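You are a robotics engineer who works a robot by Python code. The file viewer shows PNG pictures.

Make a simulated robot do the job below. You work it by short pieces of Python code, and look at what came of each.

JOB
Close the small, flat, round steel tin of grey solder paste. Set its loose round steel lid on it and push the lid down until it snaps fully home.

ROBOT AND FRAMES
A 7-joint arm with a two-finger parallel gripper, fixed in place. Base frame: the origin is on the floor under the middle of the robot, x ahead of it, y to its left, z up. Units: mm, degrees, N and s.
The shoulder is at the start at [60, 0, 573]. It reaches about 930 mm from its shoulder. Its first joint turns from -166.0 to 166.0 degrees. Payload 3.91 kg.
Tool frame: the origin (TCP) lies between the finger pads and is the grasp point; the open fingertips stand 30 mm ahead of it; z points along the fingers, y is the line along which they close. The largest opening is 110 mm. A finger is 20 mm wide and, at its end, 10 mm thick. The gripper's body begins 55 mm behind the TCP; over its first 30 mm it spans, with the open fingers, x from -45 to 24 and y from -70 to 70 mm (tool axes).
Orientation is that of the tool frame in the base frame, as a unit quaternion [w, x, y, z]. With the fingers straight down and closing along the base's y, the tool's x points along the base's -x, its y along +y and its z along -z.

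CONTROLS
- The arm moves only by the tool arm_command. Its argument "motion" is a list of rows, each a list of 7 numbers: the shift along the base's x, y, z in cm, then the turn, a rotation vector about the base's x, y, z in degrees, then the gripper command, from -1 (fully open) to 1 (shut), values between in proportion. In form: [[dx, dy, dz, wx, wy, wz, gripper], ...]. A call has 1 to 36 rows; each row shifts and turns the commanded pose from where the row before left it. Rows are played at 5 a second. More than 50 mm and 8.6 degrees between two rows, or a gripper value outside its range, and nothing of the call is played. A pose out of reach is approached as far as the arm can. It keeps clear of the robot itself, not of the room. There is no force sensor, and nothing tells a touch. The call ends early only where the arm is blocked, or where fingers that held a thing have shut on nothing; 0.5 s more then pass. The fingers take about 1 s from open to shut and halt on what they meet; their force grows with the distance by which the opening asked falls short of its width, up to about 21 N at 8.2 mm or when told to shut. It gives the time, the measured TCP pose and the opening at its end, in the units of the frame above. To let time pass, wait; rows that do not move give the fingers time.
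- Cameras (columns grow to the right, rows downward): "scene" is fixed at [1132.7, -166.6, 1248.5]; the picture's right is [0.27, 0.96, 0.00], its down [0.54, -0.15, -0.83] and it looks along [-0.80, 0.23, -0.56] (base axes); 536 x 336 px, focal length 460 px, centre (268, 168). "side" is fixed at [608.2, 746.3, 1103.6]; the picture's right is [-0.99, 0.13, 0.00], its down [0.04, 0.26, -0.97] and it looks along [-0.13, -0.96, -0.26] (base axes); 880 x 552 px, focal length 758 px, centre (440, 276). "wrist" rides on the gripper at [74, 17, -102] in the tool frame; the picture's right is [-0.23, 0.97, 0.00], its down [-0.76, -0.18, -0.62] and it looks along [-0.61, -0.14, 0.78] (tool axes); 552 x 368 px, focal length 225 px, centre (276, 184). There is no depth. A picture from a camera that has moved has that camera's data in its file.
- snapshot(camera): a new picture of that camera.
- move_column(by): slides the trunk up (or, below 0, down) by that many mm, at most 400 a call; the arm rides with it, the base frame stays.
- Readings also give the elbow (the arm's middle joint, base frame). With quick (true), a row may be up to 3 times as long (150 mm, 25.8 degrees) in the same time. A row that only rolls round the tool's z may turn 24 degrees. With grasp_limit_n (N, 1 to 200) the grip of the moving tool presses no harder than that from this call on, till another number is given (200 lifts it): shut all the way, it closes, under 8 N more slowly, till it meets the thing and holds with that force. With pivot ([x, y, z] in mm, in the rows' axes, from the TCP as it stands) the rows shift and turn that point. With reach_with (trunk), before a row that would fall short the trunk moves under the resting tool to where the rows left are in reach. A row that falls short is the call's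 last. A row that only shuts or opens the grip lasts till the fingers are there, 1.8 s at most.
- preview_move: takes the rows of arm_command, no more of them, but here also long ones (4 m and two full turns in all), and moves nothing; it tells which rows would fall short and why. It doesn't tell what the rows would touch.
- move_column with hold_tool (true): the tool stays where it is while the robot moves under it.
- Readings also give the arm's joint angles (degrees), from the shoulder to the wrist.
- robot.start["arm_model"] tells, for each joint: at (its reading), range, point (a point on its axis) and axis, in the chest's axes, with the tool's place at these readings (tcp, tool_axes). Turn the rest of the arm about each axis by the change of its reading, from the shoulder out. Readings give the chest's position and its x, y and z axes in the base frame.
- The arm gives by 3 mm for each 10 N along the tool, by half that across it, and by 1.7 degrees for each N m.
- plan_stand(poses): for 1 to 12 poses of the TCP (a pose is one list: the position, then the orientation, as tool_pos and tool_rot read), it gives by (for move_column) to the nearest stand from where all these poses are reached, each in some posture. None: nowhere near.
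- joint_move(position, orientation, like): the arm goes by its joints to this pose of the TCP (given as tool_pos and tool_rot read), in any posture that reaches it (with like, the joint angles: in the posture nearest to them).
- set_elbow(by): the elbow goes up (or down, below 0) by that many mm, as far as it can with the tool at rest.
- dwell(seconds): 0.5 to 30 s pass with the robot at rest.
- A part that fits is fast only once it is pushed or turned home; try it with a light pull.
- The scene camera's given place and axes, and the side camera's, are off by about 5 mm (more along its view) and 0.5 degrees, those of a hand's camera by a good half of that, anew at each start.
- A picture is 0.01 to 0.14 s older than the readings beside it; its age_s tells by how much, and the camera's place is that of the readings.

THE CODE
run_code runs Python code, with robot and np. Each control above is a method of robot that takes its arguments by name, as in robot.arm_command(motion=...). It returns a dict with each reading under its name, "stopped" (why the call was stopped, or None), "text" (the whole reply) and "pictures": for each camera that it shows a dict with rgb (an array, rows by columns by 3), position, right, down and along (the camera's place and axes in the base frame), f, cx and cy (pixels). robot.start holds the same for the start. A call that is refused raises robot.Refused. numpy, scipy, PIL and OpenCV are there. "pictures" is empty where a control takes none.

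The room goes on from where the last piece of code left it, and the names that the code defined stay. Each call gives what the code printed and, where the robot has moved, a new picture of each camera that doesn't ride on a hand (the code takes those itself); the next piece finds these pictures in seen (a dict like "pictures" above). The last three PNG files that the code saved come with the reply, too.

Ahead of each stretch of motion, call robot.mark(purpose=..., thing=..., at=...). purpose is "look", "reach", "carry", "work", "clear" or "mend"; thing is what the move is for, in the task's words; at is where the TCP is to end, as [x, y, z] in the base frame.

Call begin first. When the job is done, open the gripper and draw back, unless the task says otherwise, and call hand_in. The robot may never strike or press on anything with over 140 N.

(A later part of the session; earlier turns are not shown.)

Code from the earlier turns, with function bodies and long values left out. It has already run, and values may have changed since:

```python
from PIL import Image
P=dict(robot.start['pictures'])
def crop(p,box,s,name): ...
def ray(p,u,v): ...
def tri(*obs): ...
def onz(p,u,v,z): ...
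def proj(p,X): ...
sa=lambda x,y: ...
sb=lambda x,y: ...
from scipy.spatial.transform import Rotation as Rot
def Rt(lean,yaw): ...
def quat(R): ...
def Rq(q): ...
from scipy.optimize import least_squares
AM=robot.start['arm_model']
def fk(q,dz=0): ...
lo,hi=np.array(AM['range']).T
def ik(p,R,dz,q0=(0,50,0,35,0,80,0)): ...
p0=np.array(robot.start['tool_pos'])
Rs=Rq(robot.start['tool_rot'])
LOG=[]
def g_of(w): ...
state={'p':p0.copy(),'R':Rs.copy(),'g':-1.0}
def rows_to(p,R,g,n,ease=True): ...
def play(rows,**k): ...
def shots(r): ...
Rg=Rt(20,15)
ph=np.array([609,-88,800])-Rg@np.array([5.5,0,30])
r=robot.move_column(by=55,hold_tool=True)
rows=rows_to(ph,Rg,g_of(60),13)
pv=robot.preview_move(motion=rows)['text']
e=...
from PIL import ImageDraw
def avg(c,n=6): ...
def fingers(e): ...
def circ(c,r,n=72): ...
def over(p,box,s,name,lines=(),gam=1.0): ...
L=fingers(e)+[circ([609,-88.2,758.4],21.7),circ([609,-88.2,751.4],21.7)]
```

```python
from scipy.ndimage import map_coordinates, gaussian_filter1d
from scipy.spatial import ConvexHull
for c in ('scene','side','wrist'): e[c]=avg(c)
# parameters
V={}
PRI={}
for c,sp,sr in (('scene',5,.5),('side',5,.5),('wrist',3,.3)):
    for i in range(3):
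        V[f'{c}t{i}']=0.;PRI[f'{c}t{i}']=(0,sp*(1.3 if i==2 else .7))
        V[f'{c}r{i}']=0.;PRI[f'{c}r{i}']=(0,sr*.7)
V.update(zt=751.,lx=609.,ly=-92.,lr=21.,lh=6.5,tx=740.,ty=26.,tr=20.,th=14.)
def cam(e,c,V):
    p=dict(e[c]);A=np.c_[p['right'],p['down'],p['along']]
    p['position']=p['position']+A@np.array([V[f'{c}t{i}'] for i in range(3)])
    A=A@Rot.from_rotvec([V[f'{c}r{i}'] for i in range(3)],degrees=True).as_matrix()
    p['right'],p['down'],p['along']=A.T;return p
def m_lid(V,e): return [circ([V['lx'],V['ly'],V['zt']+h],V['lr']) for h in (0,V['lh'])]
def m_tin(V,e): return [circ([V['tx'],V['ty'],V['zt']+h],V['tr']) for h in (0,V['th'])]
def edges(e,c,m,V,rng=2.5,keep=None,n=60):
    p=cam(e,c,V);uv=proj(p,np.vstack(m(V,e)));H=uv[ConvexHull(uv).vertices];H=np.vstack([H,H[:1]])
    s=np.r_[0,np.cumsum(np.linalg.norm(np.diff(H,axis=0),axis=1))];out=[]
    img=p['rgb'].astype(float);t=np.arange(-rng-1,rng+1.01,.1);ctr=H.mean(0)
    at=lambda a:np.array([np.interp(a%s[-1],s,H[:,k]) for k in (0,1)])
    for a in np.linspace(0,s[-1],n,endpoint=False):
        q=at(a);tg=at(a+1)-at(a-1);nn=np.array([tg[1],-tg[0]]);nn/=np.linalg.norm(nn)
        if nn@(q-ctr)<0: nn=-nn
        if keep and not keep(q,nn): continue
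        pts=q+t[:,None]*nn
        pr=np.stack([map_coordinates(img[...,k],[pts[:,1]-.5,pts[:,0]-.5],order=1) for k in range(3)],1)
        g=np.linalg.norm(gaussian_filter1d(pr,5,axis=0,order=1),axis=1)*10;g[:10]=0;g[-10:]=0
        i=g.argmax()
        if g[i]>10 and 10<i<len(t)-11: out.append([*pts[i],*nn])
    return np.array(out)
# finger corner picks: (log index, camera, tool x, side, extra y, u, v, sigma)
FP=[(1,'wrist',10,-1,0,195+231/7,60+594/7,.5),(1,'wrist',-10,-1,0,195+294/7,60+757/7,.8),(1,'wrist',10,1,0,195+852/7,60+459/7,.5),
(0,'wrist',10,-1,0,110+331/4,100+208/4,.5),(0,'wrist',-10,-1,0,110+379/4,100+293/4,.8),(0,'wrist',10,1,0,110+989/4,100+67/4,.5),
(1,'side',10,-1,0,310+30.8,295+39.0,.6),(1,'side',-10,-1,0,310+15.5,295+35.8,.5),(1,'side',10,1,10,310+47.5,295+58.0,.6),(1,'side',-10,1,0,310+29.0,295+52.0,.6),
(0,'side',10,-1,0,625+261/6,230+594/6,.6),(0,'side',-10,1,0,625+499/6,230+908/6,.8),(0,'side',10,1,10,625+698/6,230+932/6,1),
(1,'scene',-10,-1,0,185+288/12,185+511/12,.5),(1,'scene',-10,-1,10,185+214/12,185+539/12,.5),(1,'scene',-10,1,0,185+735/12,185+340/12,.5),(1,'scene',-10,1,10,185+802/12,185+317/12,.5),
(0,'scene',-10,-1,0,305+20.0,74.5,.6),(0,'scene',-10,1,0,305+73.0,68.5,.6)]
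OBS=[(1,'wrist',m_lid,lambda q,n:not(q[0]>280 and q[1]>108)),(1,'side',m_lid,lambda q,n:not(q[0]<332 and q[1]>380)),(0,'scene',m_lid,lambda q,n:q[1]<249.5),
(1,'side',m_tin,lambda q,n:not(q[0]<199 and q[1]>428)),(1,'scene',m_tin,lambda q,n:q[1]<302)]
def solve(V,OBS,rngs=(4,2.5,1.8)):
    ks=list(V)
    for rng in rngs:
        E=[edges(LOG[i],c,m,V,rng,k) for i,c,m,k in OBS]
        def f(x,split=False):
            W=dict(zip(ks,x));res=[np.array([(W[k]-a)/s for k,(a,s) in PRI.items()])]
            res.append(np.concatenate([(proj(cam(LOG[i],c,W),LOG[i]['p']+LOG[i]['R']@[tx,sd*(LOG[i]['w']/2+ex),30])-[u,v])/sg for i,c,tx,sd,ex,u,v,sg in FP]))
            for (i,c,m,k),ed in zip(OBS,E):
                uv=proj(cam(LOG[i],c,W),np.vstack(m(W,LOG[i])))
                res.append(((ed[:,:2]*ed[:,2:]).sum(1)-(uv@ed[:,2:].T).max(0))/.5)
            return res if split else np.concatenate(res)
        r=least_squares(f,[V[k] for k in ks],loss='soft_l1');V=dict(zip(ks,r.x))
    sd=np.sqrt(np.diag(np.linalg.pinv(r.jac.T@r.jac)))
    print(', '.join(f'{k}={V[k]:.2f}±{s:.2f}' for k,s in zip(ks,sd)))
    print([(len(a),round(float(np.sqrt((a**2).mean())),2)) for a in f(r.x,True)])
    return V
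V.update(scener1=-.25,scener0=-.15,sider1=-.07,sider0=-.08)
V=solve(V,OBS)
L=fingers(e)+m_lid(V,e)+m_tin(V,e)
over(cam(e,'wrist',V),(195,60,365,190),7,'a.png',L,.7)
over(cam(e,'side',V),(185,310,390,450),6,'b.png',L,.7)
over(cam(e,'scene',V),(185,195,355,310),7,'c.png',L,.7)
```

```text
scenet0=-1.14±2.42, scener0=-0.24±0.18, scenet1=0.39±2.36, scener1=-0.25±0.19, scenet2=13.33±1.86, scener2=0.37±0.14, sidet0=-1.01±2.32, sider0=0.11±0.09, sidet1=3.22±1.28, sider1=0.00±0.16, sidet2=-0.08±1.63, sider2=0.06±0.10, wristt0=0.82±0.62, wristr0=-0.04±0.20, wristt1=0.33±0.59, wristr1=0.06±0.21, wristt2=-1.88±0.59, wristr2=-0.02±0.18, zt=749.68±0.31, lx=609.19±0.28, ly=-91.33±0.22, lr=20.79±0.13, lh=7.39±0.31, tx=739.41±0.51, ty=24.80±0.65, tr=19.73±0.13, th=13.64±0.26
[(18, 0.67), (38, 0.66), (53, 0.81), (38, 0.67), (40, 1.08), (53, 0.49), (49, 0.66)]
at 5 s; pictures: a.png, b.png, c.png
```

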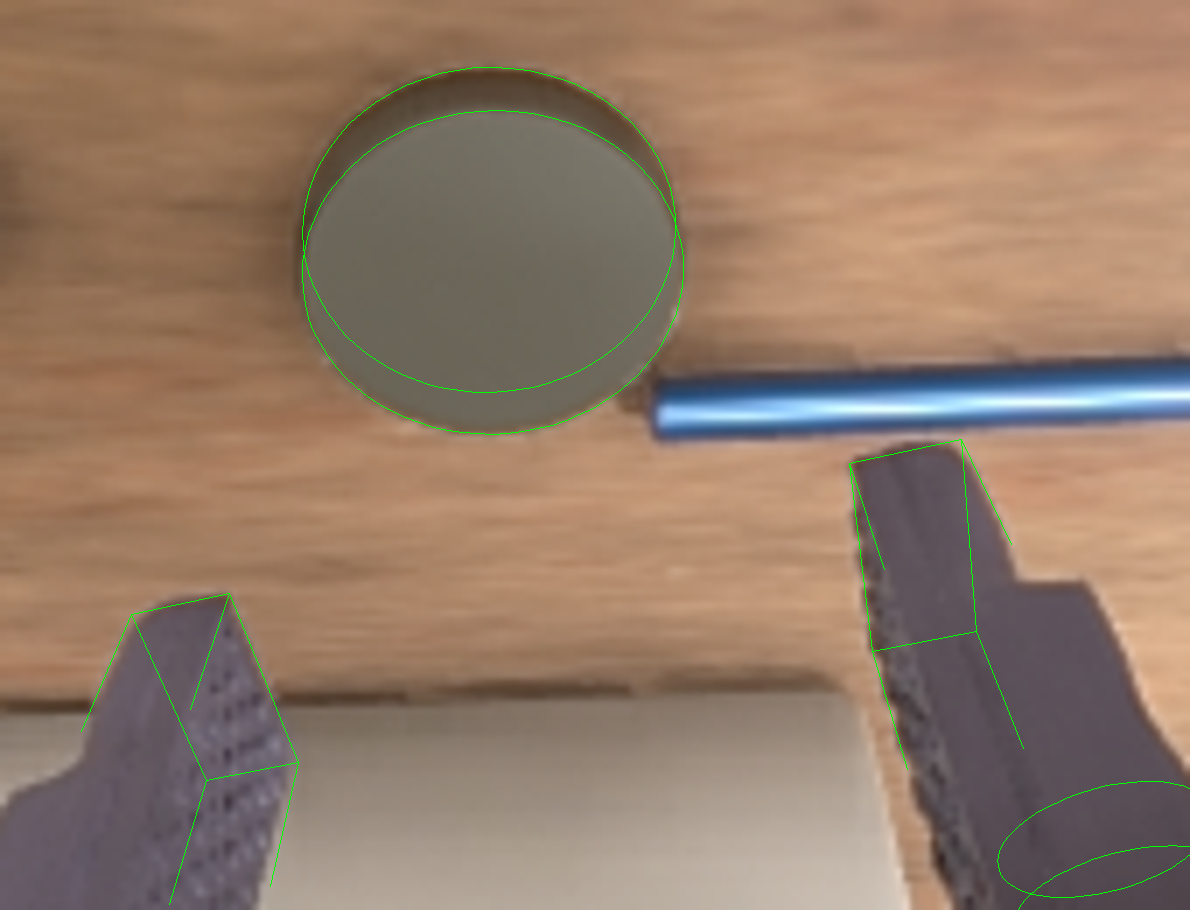

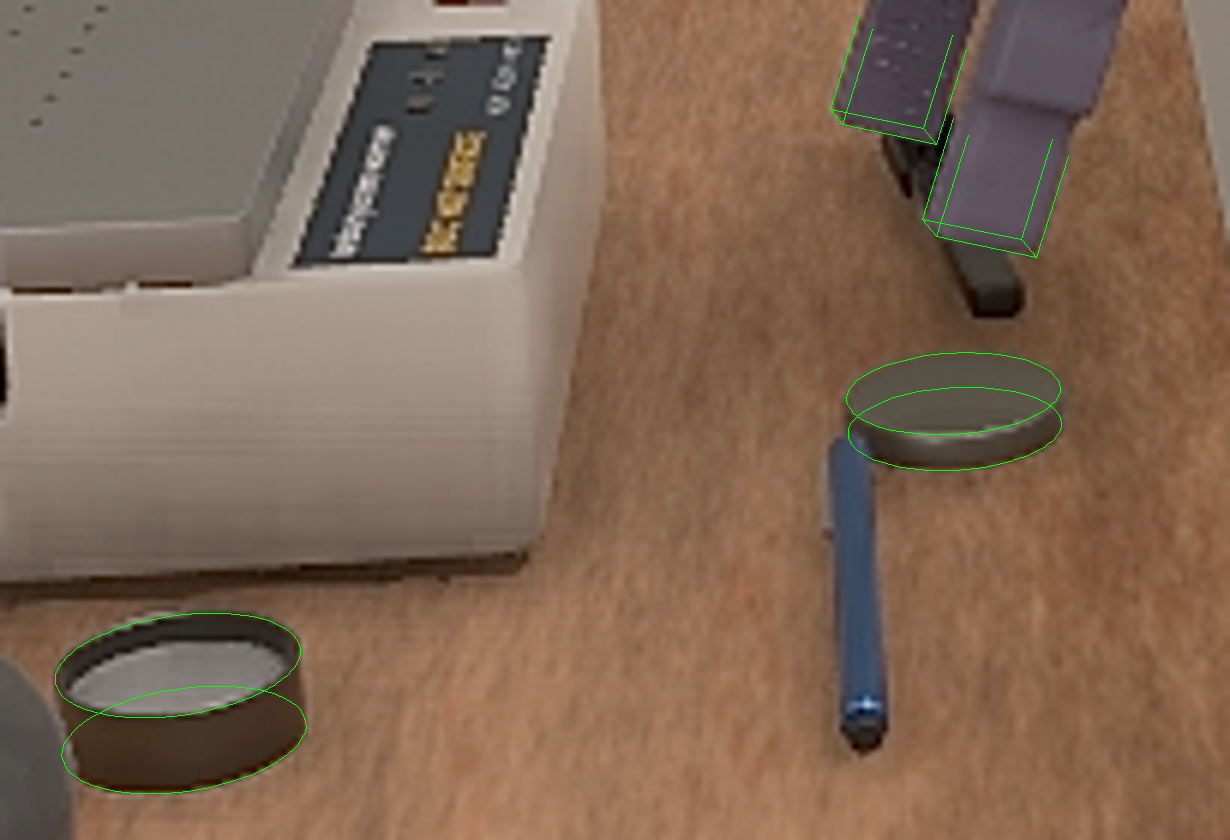

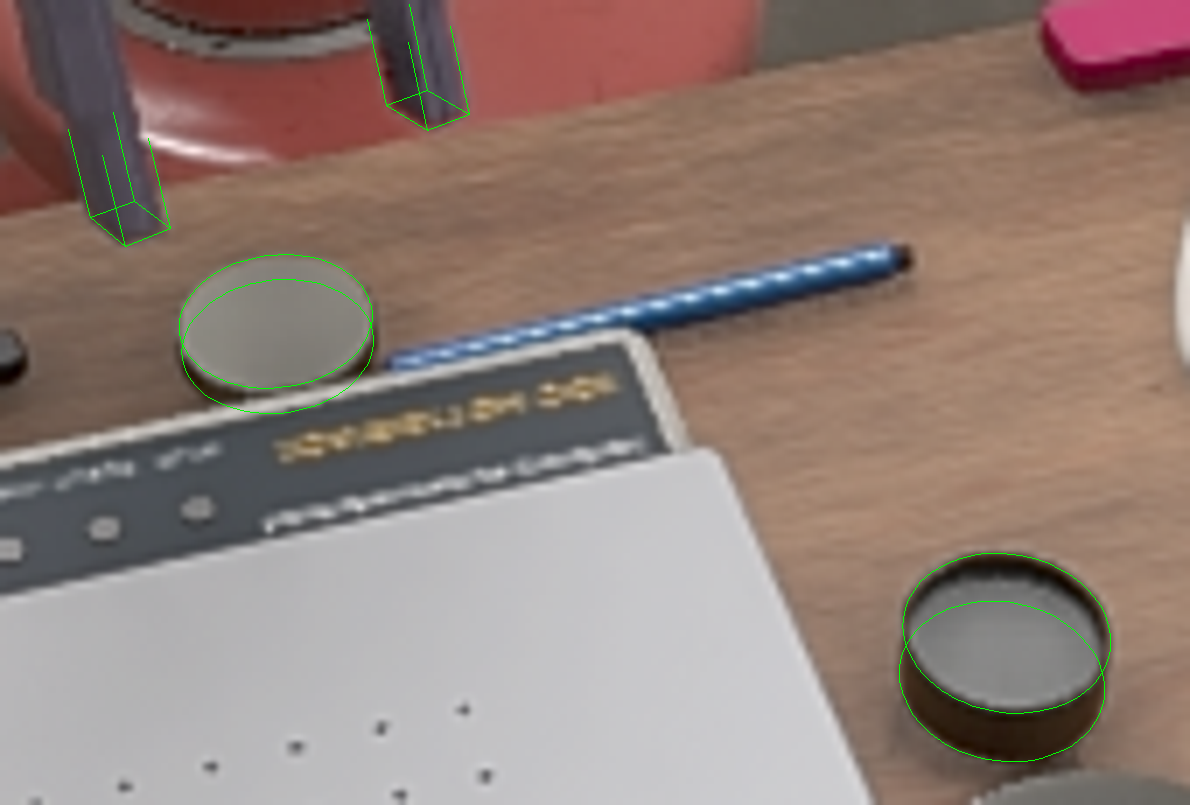

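```python
Wc=cam(e,'wrist',V)
print('pen',onz(Wc,195+655/7,60+408/7,754),onz(Wc,420,113,754))
tgt=np.array([V['lx'],V['ly'],0])-Rg@np.array([5,0,30]);tgt[2]=750.9-(Rg@np.array([10,0,30]))[2]
print(tgt,[(tgt+Rg@[-10,y,30]).round(1) for y in (21,27,37)])
robot.mark(purpose='reach',thing='steel lid',at=[float(v) for v in tgt])
e=shots(play(rows_to(state['p']+tgt-e['p'],Rg,g_of(55),6)))
L=fingers(e)+m_lid(V,e)
print('low corner',e['p']+e['R']@[10,0,30],'lid in tool',e['R'].T@(np.array([V['lx'],V['ly'],754])-e['p']))
over(cam(e,'wrist',V),(195,90,365,210),7,'a.png',L,.7)
over(cam(e,'side',V),(310,340,390,410),12,'b.png',L,.7)
```

```text
pen [629.05355297 -71.35226355 754.        ] [625.47330352  45.64683576 754.        ]
[603.81702093 -92.77337325 782.51098006] [array([617.4, -67.4, 757.7]), array([615.8, -61.6, 757.7]), array([613.2, -51.9, 757.7])]
t: 6.9
tool_pos: [603.8, -91.5, 783.4]
tool_rot: [0.173, -0.13, 0.976, 0.021]
grip_width: 55.8
joint angles: [-8.7, 17.5, -29.0, 80.4, 20.7, 67.9, -38.2]
elbow: [206.6, 4.5, 972.7]
joints allow a turn about the tool's z of: [230.0, -140.0]
trunk travel left (down, up): [-183.0, 7.0]
chest position: [1.0, 1.2, 628.0]
chest axes: [[1.0, 0.0, -0.0022], [0.0, 1.0, -0.0007], [0.0022, 0.0007, 1.0]]
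cmd [605.3  -91.59 781.78] err [-1.5   0.09  1.62] [-0.2  -0.13  0.13]
low corner [604.70533942 -91.38576241 751.79039212] lid in tool [ 5.16458663 -1.12933748 29.41916813]
at 7 s; pictures: scene, side, a.png, b.png
```

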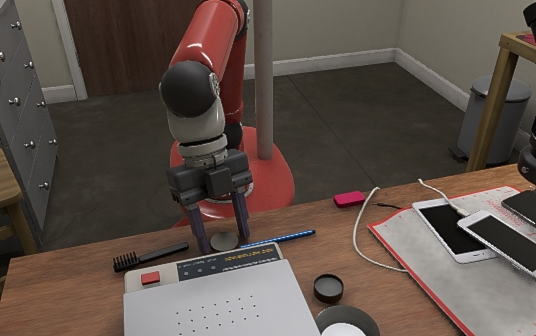

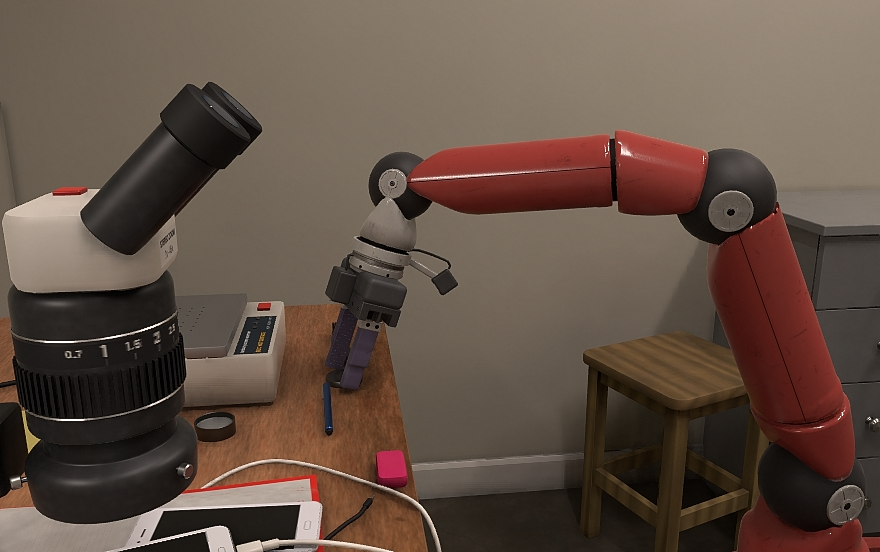

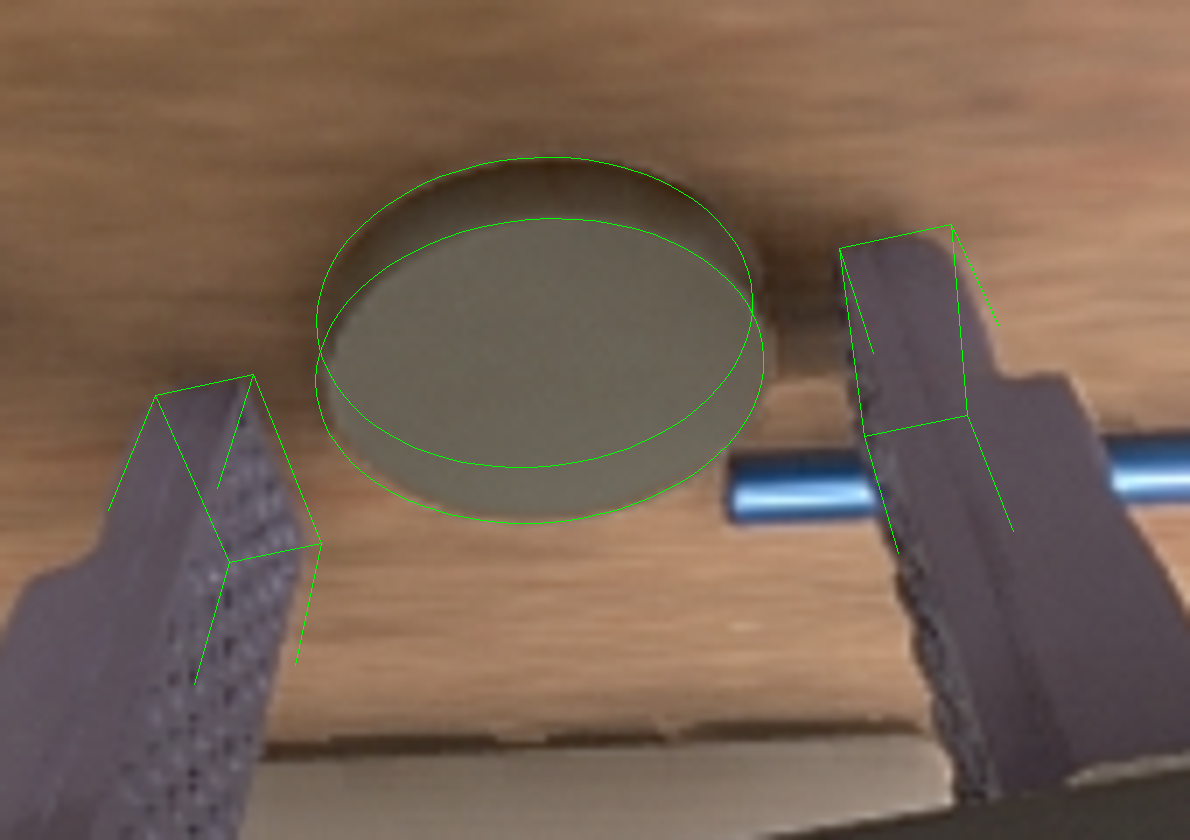

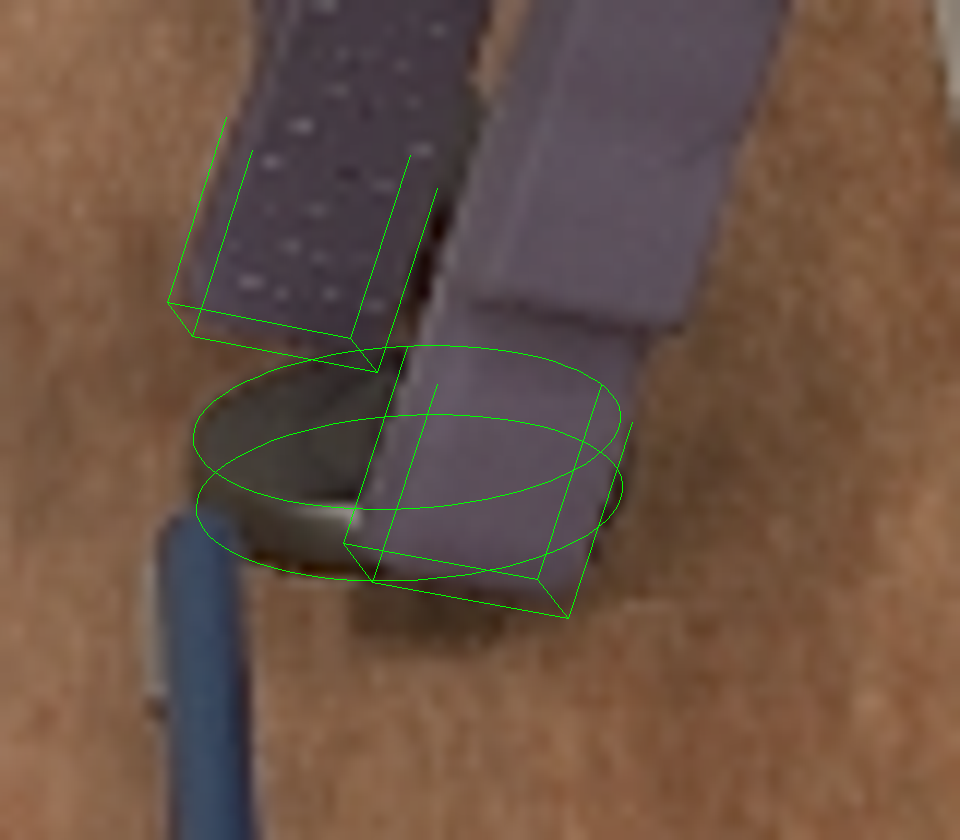

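```python
for c in ('scene','side','wrist'): e[c]=avg(c)
robot.mark(purpose='reach',thing='steel lid',at=[603.8,-91.7,782.3])
e=shots(play([[0,-.02,-.11,0,0,0,state['g']],[0,0,0,0,0,0,1]],grasp_limit_n=12))
for c in ('scene','side','wrist'): e[c]=avg(c)
L=fingers(e)+m_lid(V,e)
print('low corner',e['p']+e['R']@[10,0,30],'lid in tool',e['R'].T@(np.array([V['lx'],V['ly'],754])-e['p']))
over(cam(e,'wrist',V),(195,90,365,210),7,'a.png',L,.7)
over(cam(e,'side',V),(310,340,390,410),12,'b.png',L,.7)
```

```text
t: 8.2
tool_pos: [604.5, -92.4, 782.3]
tool_rot: [0.173, -0.129, 0.976, 0.023]
grip_width: 44.3
joint angles: [-8.5, 17.6, -28.9, 80.4, 20.9, 67.9, -38.3]
elbow: [208.0, 4.9, 977.1]
joints allow a turn about the tool's z of: [230.0, -140.0]
trunk travel left (down, up): [-183.0, 7.0]
chest position: [0.8, 1.2, 628.0]
chest axes: [[1.0, 0.0, -0.002], [0.0, 1.0, -0.0008], [0.002, 0.0008, 1.0]]
cmd [605.3  -91.79 780.68] err [-0.8  -0.61  1.62] [ 0.04 -0.1   0.06]
low corner [605.38779853 -92.15251957 750.69065696] lid in tool [ 5.21510756 -0.19643214 28.22735508]
at 8 s; pictures: scene, side, a.png, b.png
```

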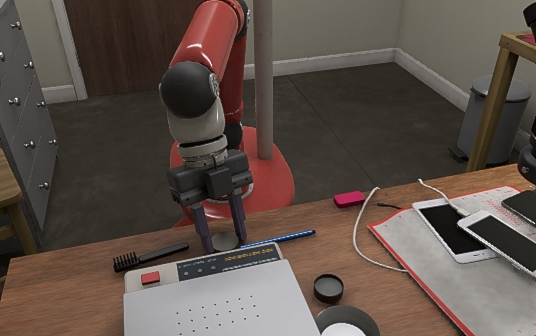

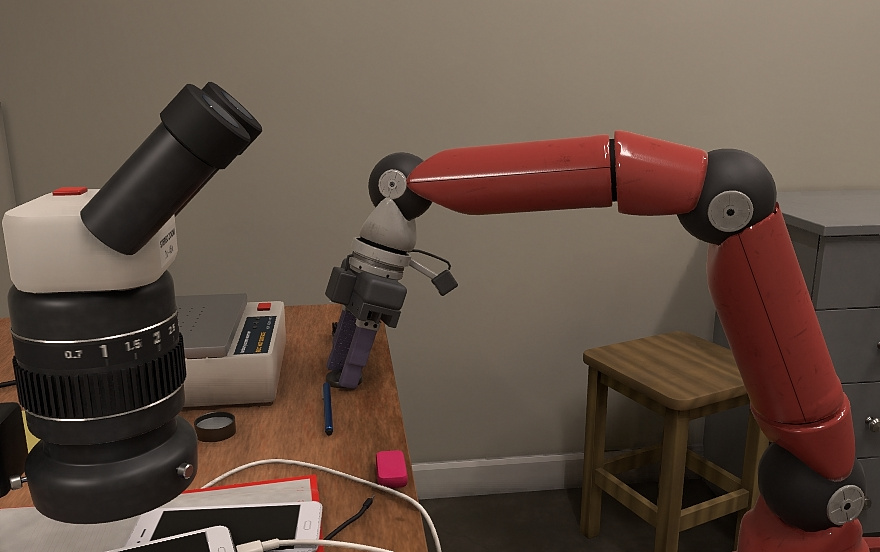

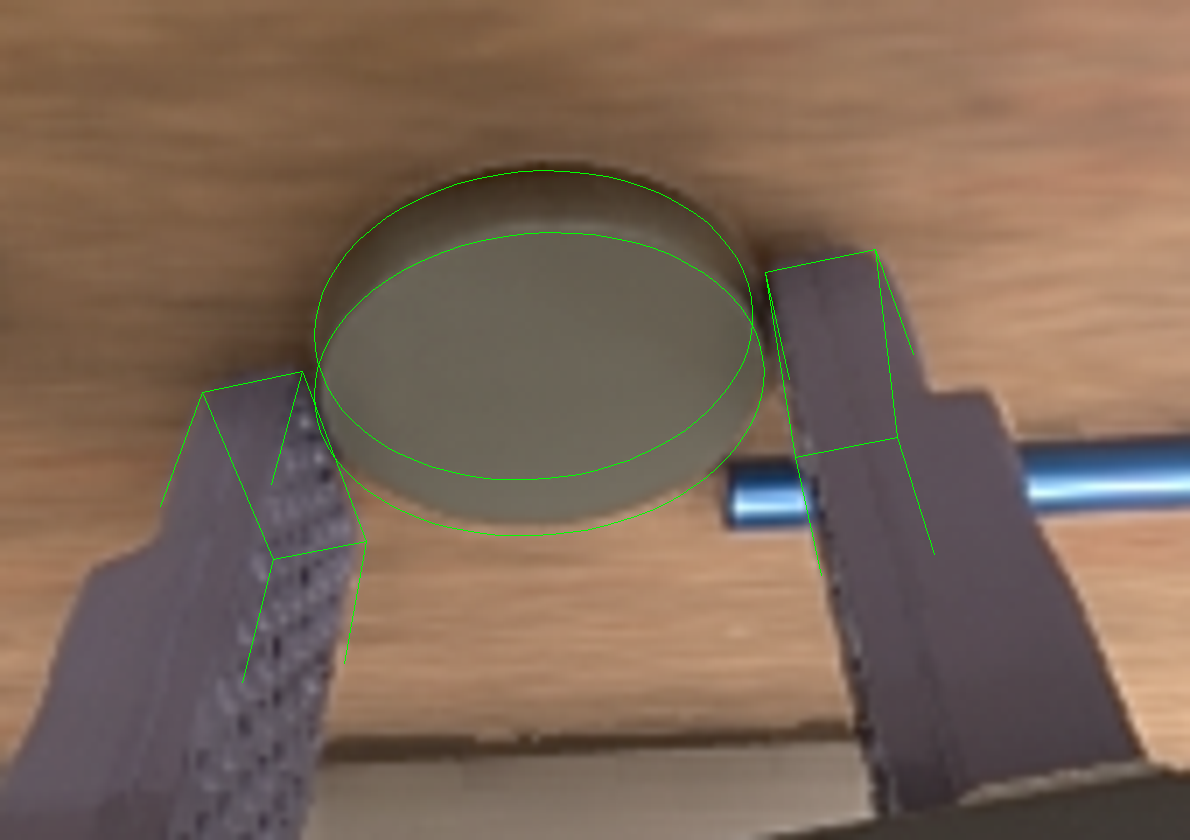

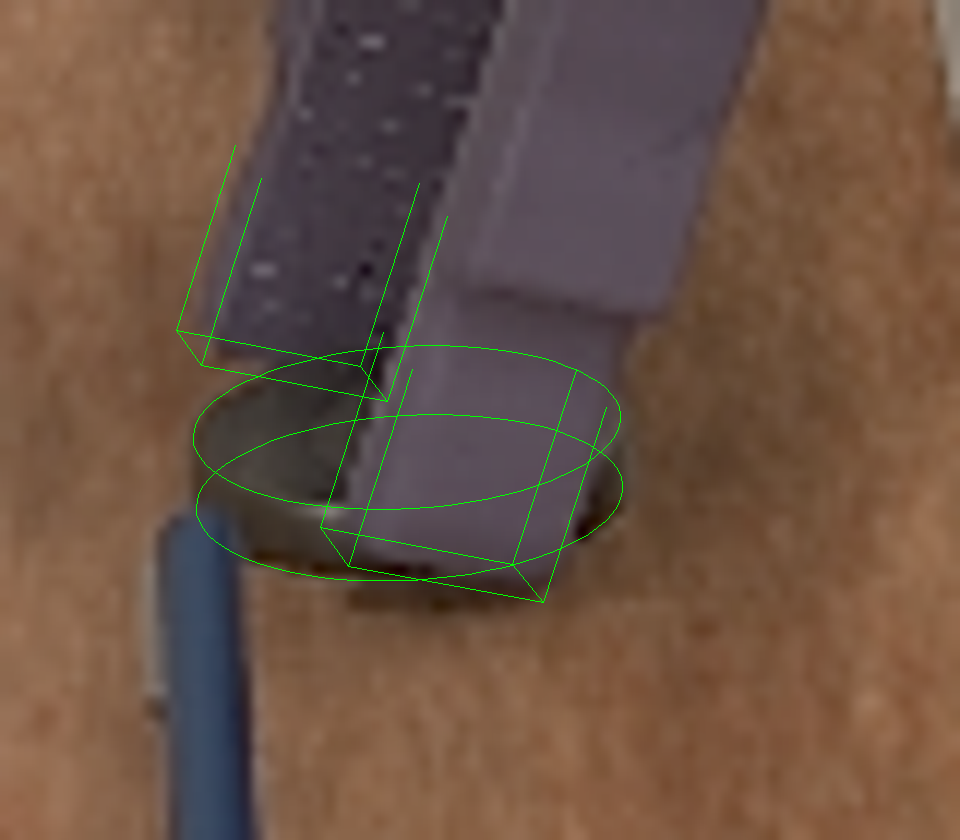

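```python
from scipy.interpolate import BSpline
lid_t=np.array([6.5,0,32.5])   # lid bottom centre in the tool frame (first estimate)
def path_rows(ctrl,R1,n,off):
    ctrl=np.array(ctrl,float);k=min(3,len(ctrl)-1);kn=np.r_[[0]*k,np.linspace(0,1,len(ctrl)-k+1),[1]*k]
    C=BSpline(kn,ctrl,k)(np.linspace(0,1,400));s=np.r_[0,np.cumsum(np.linalg.norm(np.diff(C,axis=0),axis=1))];s/=s[-1]
    u=np.linspace(0,1,n+1);u=.25*u+.75*(3*u**2-2*u**3)
    rv=Rot.from_matrix(R1@state['R'].T).as_rotvec(degrees=True)
    Q=np.array([[np.interp(a,s,C[:,j]) for j in range(3)] for a in u])
    T=np.array([q-Rot.from_rotvec(rv*a,degrees=True).as_matrix()@state['R']@off for q,a in zip(Q,u)])
    return [[*map(float,(T[i+1]-T[i])/10),*map(float,rv*(u[i+1]-u[i])),state['g']] for i in range(n)],Q,T
c0=state['p']+state['R']@lid_t
Rp=Rt(20,3)
rows,Q,T=path_rows([c0,c0+[0,0,28],[610,-85,795],[615,-10,795],[650,28,792],[700,26,788],[740.3,25,783]],Rp,17,lid_t)
print(Q.round(0))
pv=robot.preview_move(motion=rows)['text'];print(pv)
if 'every row' in pv:
    robot.mark(purpose='carry',thing='steel lid',at=[float(v) for v in T[-1]])
    e=shots(play(rows))
    for c in ('scene','side','wrist'): e[c]=avg(c)
    L=fingers(e)+m_tin(V,e)
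    over(cam(e,'wrist',V),(195,60,365,190),7,'a.png',L,.7)
    over(cam(e,'side',V),(175,360,255,450),11,'b.png',L,.7)
    over(cam(e,'scene',V),(295,240,370,310),13,'c.png',L,.7)
```

```text
[[610. -90. 748.]
 [610. -90. 753.]
 [610. -90. 762.]
 [610. -89. 774.]
 [610. -82. 786.]
 [611. -67. 792.]
 [613. -49. 794.]
 [616. -30. 795.]
 [622. -11. 794.]
 [632.   6. 794.]
 [648.  18. 792.]
 [666.  23. 791.]
 [684.  25. 789.]
 [700.  26. 788.]
 [714.  26. 786.]
 [726.  25. 785.]
 [735.  25. 784.]
 [740.  25. 783.]]
every row is in reach
t: 12.0
tool_pos: [734.2, 24.6, 816.8]
tool_rot: [0.173, -0.027, 0.984, 0.008]
grip_width: 44.3
joint angles: [-9.8, 44.0, -27.7, 30.8, 22.8, 87.7, -7.3]
elbow: [342.1, 30.3, 873.3]
joints allow a turn about the tool's z of: [180.0, -170.0]
trunk travel left (down, up): [-183.0, 7.0]
chest position: [3.2, 0.9, 628.2]
chest axes: [[1.0, 0.0, -0.0037], [0.0, 1.0, -0.0013], [0.0037, 0.0013, 1.0]]
cmd [735.3   24.74 815.76] err [-1.1  -0.14  1.04] [0.36 0.07 0.21]
at 12 s; pictures: scene, side, a.png, b.png, c.png
```

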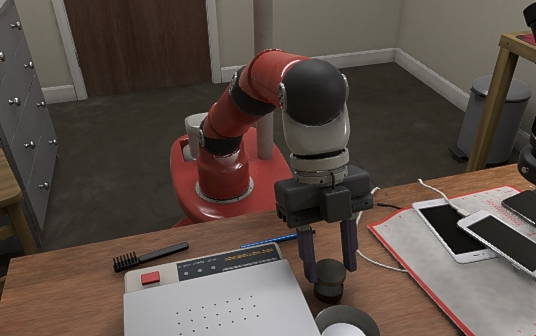

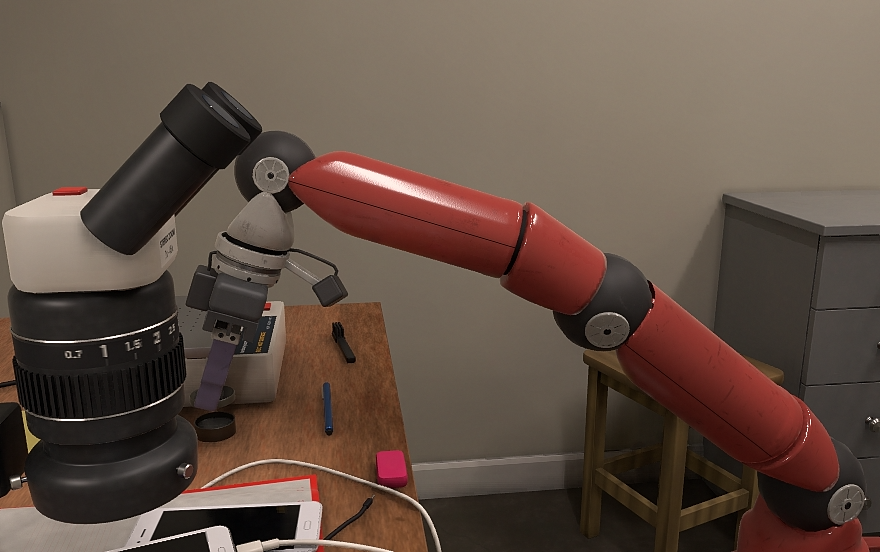

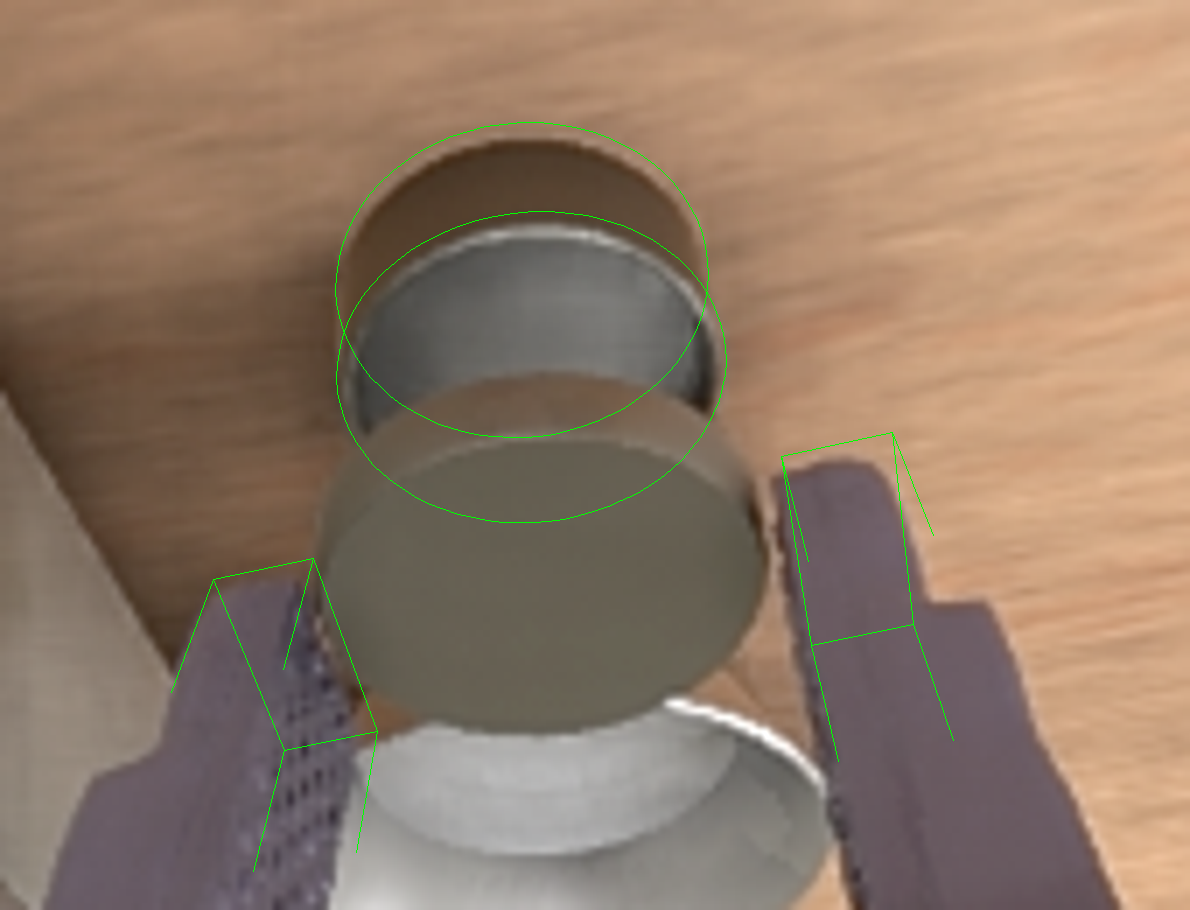

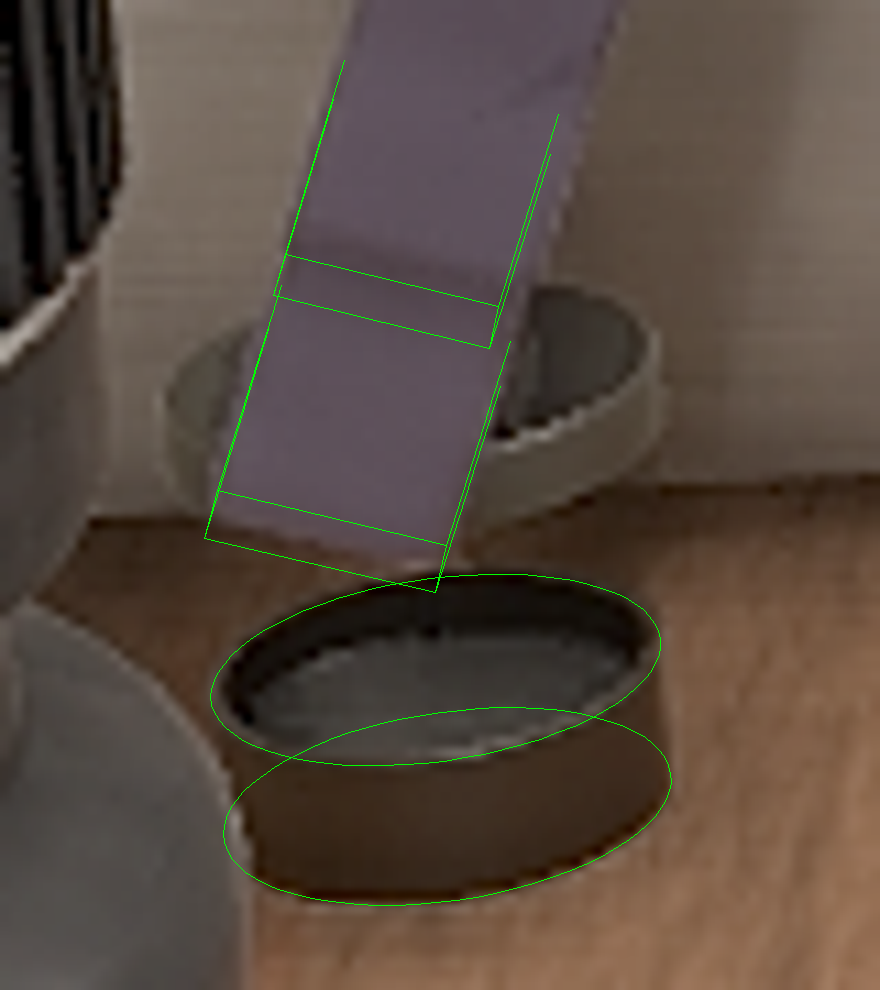

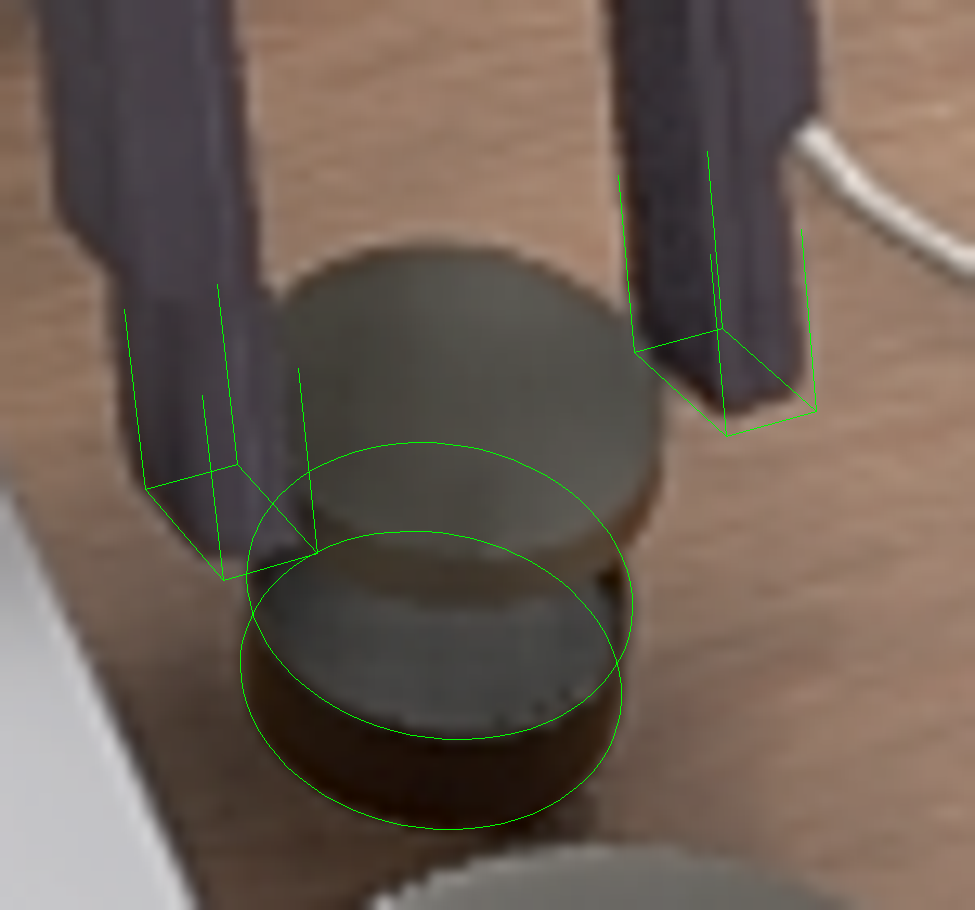

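```python
for l in LOG:
    w=l['wrist'];print(l['p'],(l['R'].T@(w['position']-l['p'])).round(2),(l['R'].T@w['along']).round(4),(l['R'].T@w['right']).round(4))
s=robot.snapshot(camera='wrist');print(s['text'],s['pictures']['wrist']['position'],e['wrist']['position'])
```

```text
[343.1 220.8 918.7] [  73.     17.19 -102.53] [-0.6071 -0.1416  0.7819] [-2.269e-01  9.739e-01  3.000e-04]
[602.6 -90.5 830.8] [  73.53   17.04 -101.39] [-0.6087 -0.14    0.781 ] [-2.246e-01  9.744e-01 -3.000e-04]
[603.8 -91.5 783.4] [  73.24   16.43 -102.42] [-0.6072 -0.1417  0.7819] [-2.282e-01  9.736e-01 -7.000e-04]
[604.5 -92.4 782.3] [  73.77   17.56 -102.28] [-0.6065 -0.1415  0.7824] [-2.266e-01  9.741e-01  5.000e-04]
[734.2  24.6 816.8] [  71.66   15.81 -102.4 ] [-0.6062 -0.1422  0.7824] [-0.2284  0.9735 -0.    ]
taken [631.2  34.2 888.7] [631.2  34.2 888.7]
at 12 s; pictures: none, as the robot has not moved
```

```python
for i,l in enumerate(LOG): l['i']=i
def addnoise(i):
    for k in range(3):
        V[f'n{i}{k}']=0.;PRI[f'n{i}{k}']=(0,.6)
for i in range(5): addnoise(i)
def cam(e,c,V):
    p=dict(e[c]);A=np.c_[p['right'],p['down'],p['along']]
    p['position']=p['position']+A@np.array([V[f'{c}t{i}'] for i in range(3)])
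    if c=='wrist': p['position']=p['position']+np.array([V.get(f"n{e.get('i')}{k}",0) for k in range(3)])
    A=A@Rot.from_rotvec([V[f'{c}r{i}'] for i in range(3)],degrees=True).as_matrix()
    p['right'],p['down'],p['along']=A.T;return p
def lidprof(V): r,h=V['lr'],V['lh'];return [(r,0),(r,h-.7),(r-.7,h)]
def m_lid(V,e): return [circ([V['lx'],V['ly'],V['zt']+h],r) for r,h in lidprof(V)]
def m_tin(V,e): return [circ([V['tx'],V['ty'],V['zt']+h],r) for r,h in ((V['tr']-.7,0),(V['tr'],.7),(V['tr'],V['th']))]
def held(n):
    def m(V,e):
        R=Rot.from_rotvec([V[n+'a'],V[n+'b'],0],degrees=True).as_matrix()
        return [circ([0,0,h],r)@R.T+[V[n+'x'],V[n+'y'],V[n+'z']] for r,h in lidprof(V)]
    return m
V.update(hx=739.7,hy=24.8,hz=784.5,ha=0.,hb=0.,n40=-1.,n42=.7)
mh=held('h')
OBS2=OBS+[(2,'wrist',m_lid,lambda q,n:not(q[0]>295 and q[1]>150)),
(4,'wrist',m_tin,lambda q,n:q[1]<117),(4,'wrist',mh,lambda q,n:q[0]>246),
(4,'side',mh,lambda q,n:(q[0]<192.5) or (q[0]>225 and q[1]<403) or (219<q[0]<227 and q[1]>403)),
(4,'scene',mh,lambda q,n:q[0]>320 and not(q[0]>341 and q[1]<270)),
(4,'side',m_tin,lambda q,n:not(q[0]<199 and q[1]>428) and not(203<q[0]<217 and q[1]<416)),(4,'scene',m_tin,lambda q,n:287<q[1]<302)]
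V=solve(V,OBS2,(3,2,1.5))
L=mh(V,e)+m_tin(V,e)
over(cam(e,'wrist',V),(215,70,335,175),9,'a.png',L,.7)
over(cam(e,'side',V),(175,375,255,450),13,'b.png',L,.7)
over(cam(e,'scene',V),(295,245,370,310),13,'c.png',L,.7)
print('lid - tin',V['hx']-V['tx'],V['hy']-V['ty'],V['hz']-V['zt']-V['th'])
```

```text
scenet0=-1.66±2.27, scener0=-0.19±0.15, scenet1=1.15±1.95, scener1=-0.21±0.18, scenet2=14.67±1.58, scener2=0.40±0.12, sidet0=-0.75±2.14, sider0=-0.01±0.08, sidet1=1.81±1.06, sider1=-0.01±0.15, sidet2=0.29±1.49, sider2=0.16±0.08, wristt0=0.67±0.69, wristr0=0.04±0.18, wristt1=0.65±0.59, wristr1=0.06±0.20, wristt2=-3.00±0.59, wristr2=-0.01±0.15, zt=749.52±0.30, lx=609.46±0.28, ly=-91.35±0.27, lr=21.16±0.10, lh=7.25±0.22, tx=739.58±0.47, ty=24.41±0.49, tr=19.58±0.09, th=14.03±0.19, n00=0.04±0.43, n01=0.22±0.44, n02=-0.40±0.59, n10=0.10±0.43, n11=0.15±0.41, n12=0.50±0.52, n20=0.27±0.45, n21=-0.81±0.44, n22=-0.33±0.48, n30=-0.00±0.60, n31=-0.00±0.60, n32=0.00±0.60, n40=-0.58±0.58, n41=0.25±0.50, n42=0.32±0.54, hx=739.61±0.49, hy=23.69±0.51, hz=785.15±0.37, ha=0.33±0.55, hb=0.37±0.44
[(33, 0.65), (38, 0.63), (53, 0.7), (37, 0.65), (37, 0.9), (53, 0.57), (48, 0.5), (49, 0.75), (32, 0.7), (41, 0.48), (23, 0.83), (31, 0.36), (46, 0.67), (22, 0.34)]
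lid - tin 0.029961332421294173 -0.7182316942284999 21.60088985872974
at 12 s; pictures: a.png, b.png, c.png
```

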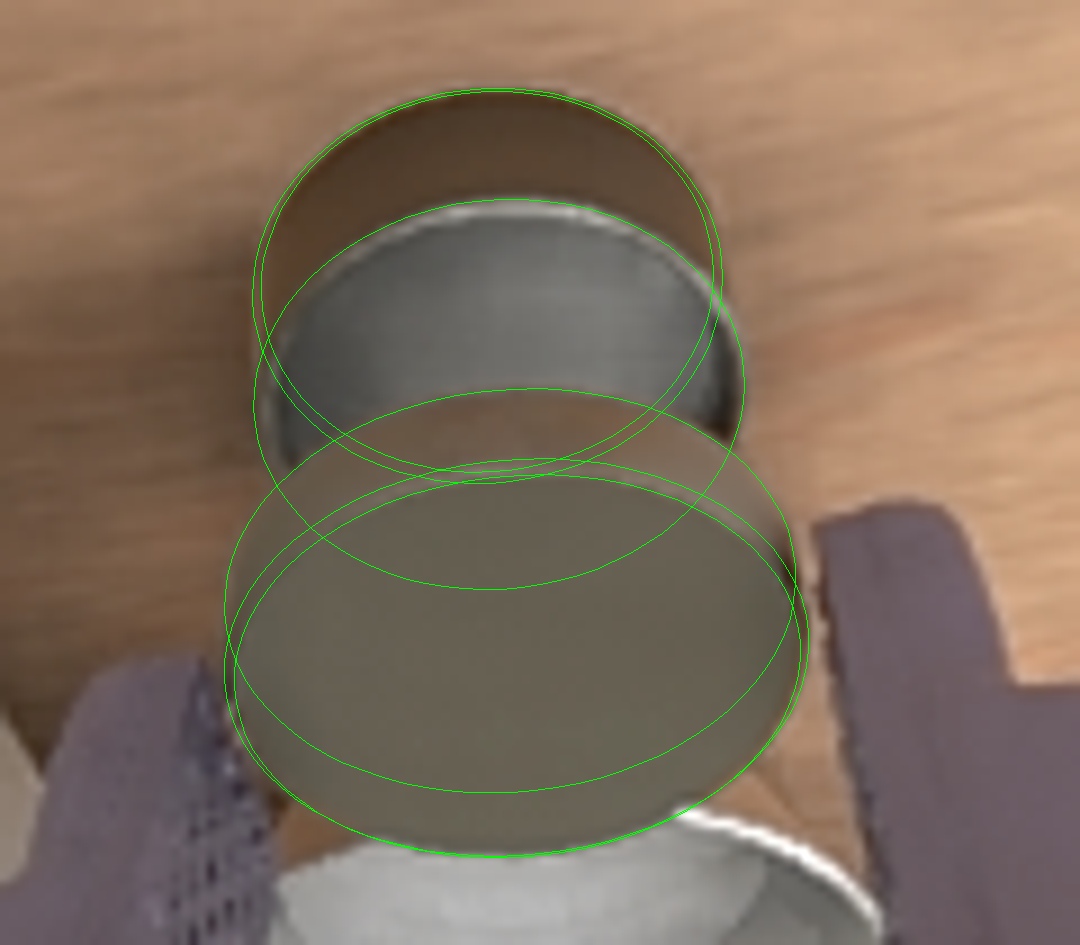

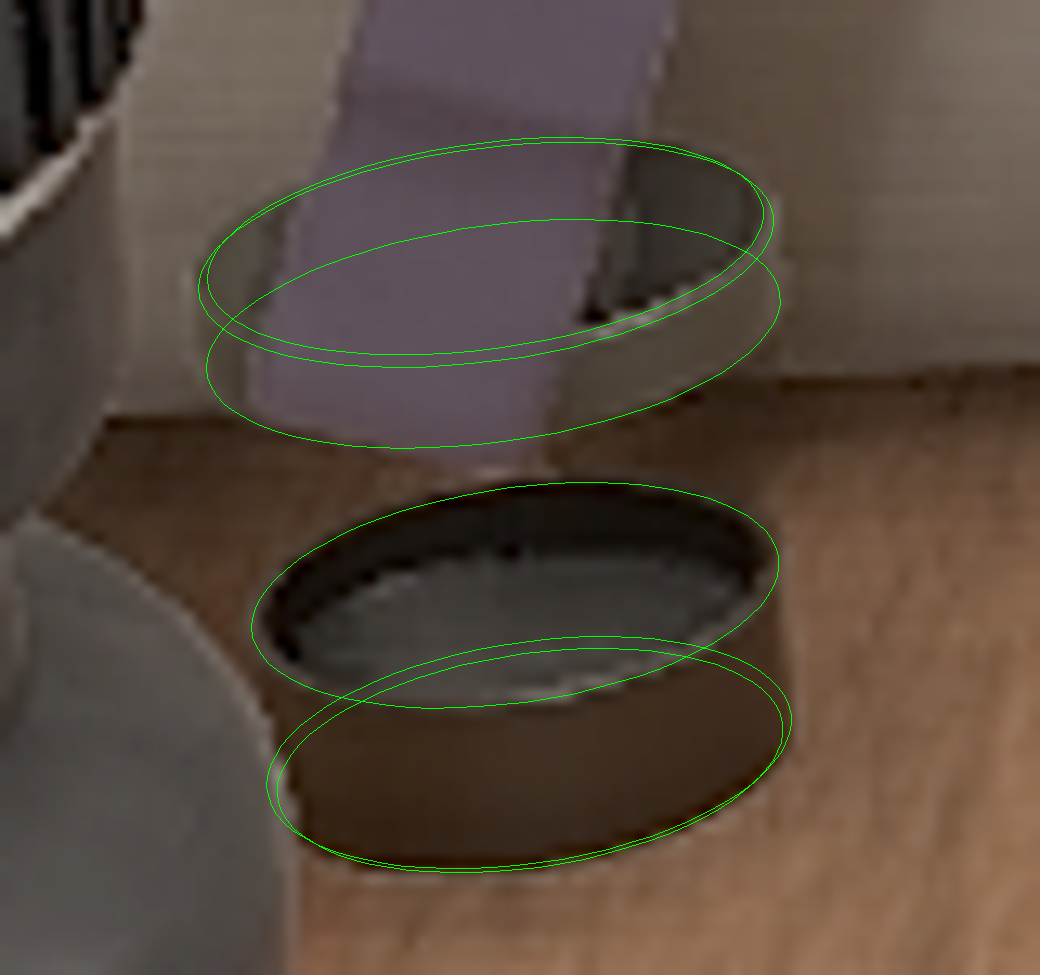

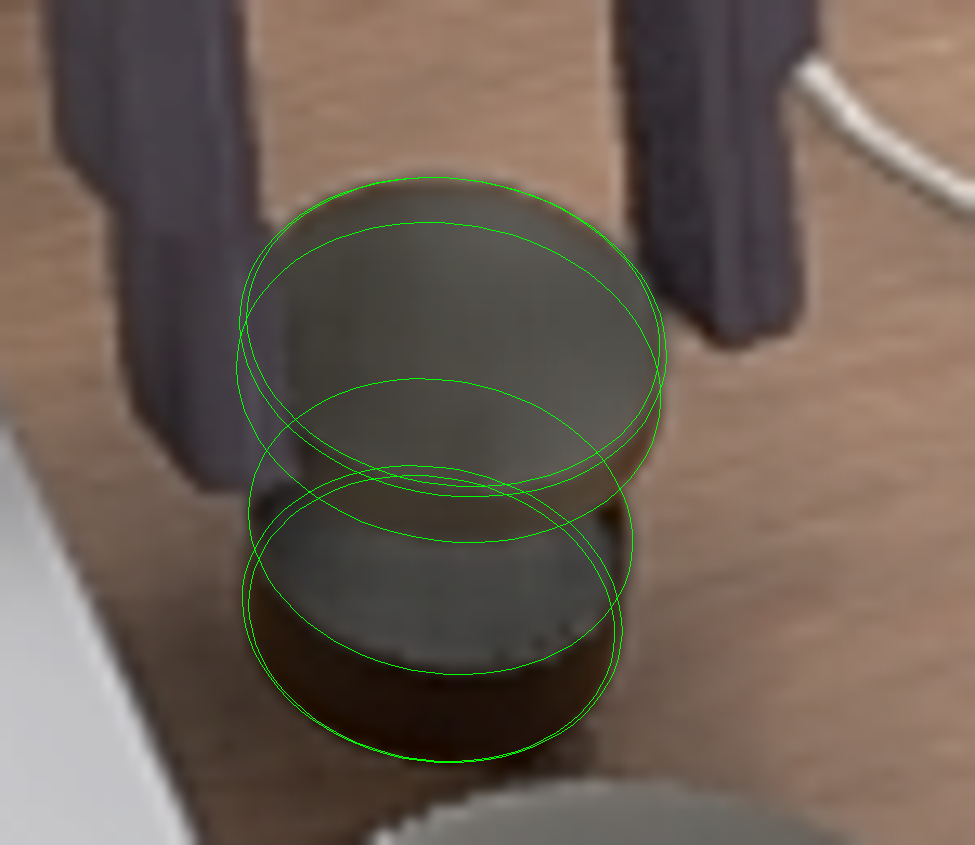

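```python
robot.mark(purpose='carry',thing='steel lid',at=[734.2,25.3,797.0])
e=shots(play(rows_to(state['p']+[0,.7,-19.8],state['R'],1,5)));e['i']=5;addnoise(5)
for c in ('scene','side','wrist'): e[c]=avg(c)
V.update(gx=V['tx'],gy=V['ty'],gz=V['hz']-19.8,ga=0.,gb=0.)
mg=held('g')
L=mg(V,e)+m_tin(V,e)
over(cam(e,'wrist',V),(215,80,335,185),9,'a.png',L,.7)
over(cam(e,'side',V),(175,385,255,450),13,'b.png',L,.7)
over(cam(e,'scene',V),(295,250,370,310),13,'c.png',L,.7)
```

```text
t: 13.2
tool_pos: [734.6, 25.7, 797.4]
tool_rot: [0.174, -0.026, 0.984, 0.008]
grip_width: 44.3
joint angles: [-12.0, 41.6, -27.9, 39.3, 21.9, 82.1, -8.5]
elbow: [330.7, 40.0, 883.2]
joints allow a turn about the tool's z of: [190.0, -170.0]
trunk travel left (down, up): [-183.0, 7.0]
chest position: [3.0, 1.0, 628.2]
chest axes: [[1.0, 0.0, -0.0033], [0.0, 1.0, -0.0014], [0.0033, 0.0014, 1.0]]
cmd [735.3   25.44 795.96] err [-0.7   0.26  1.44] [ 0.39 -0.05  0.09]
at 13 s; pictures: scene, side, a.png, b.png, c.png
```

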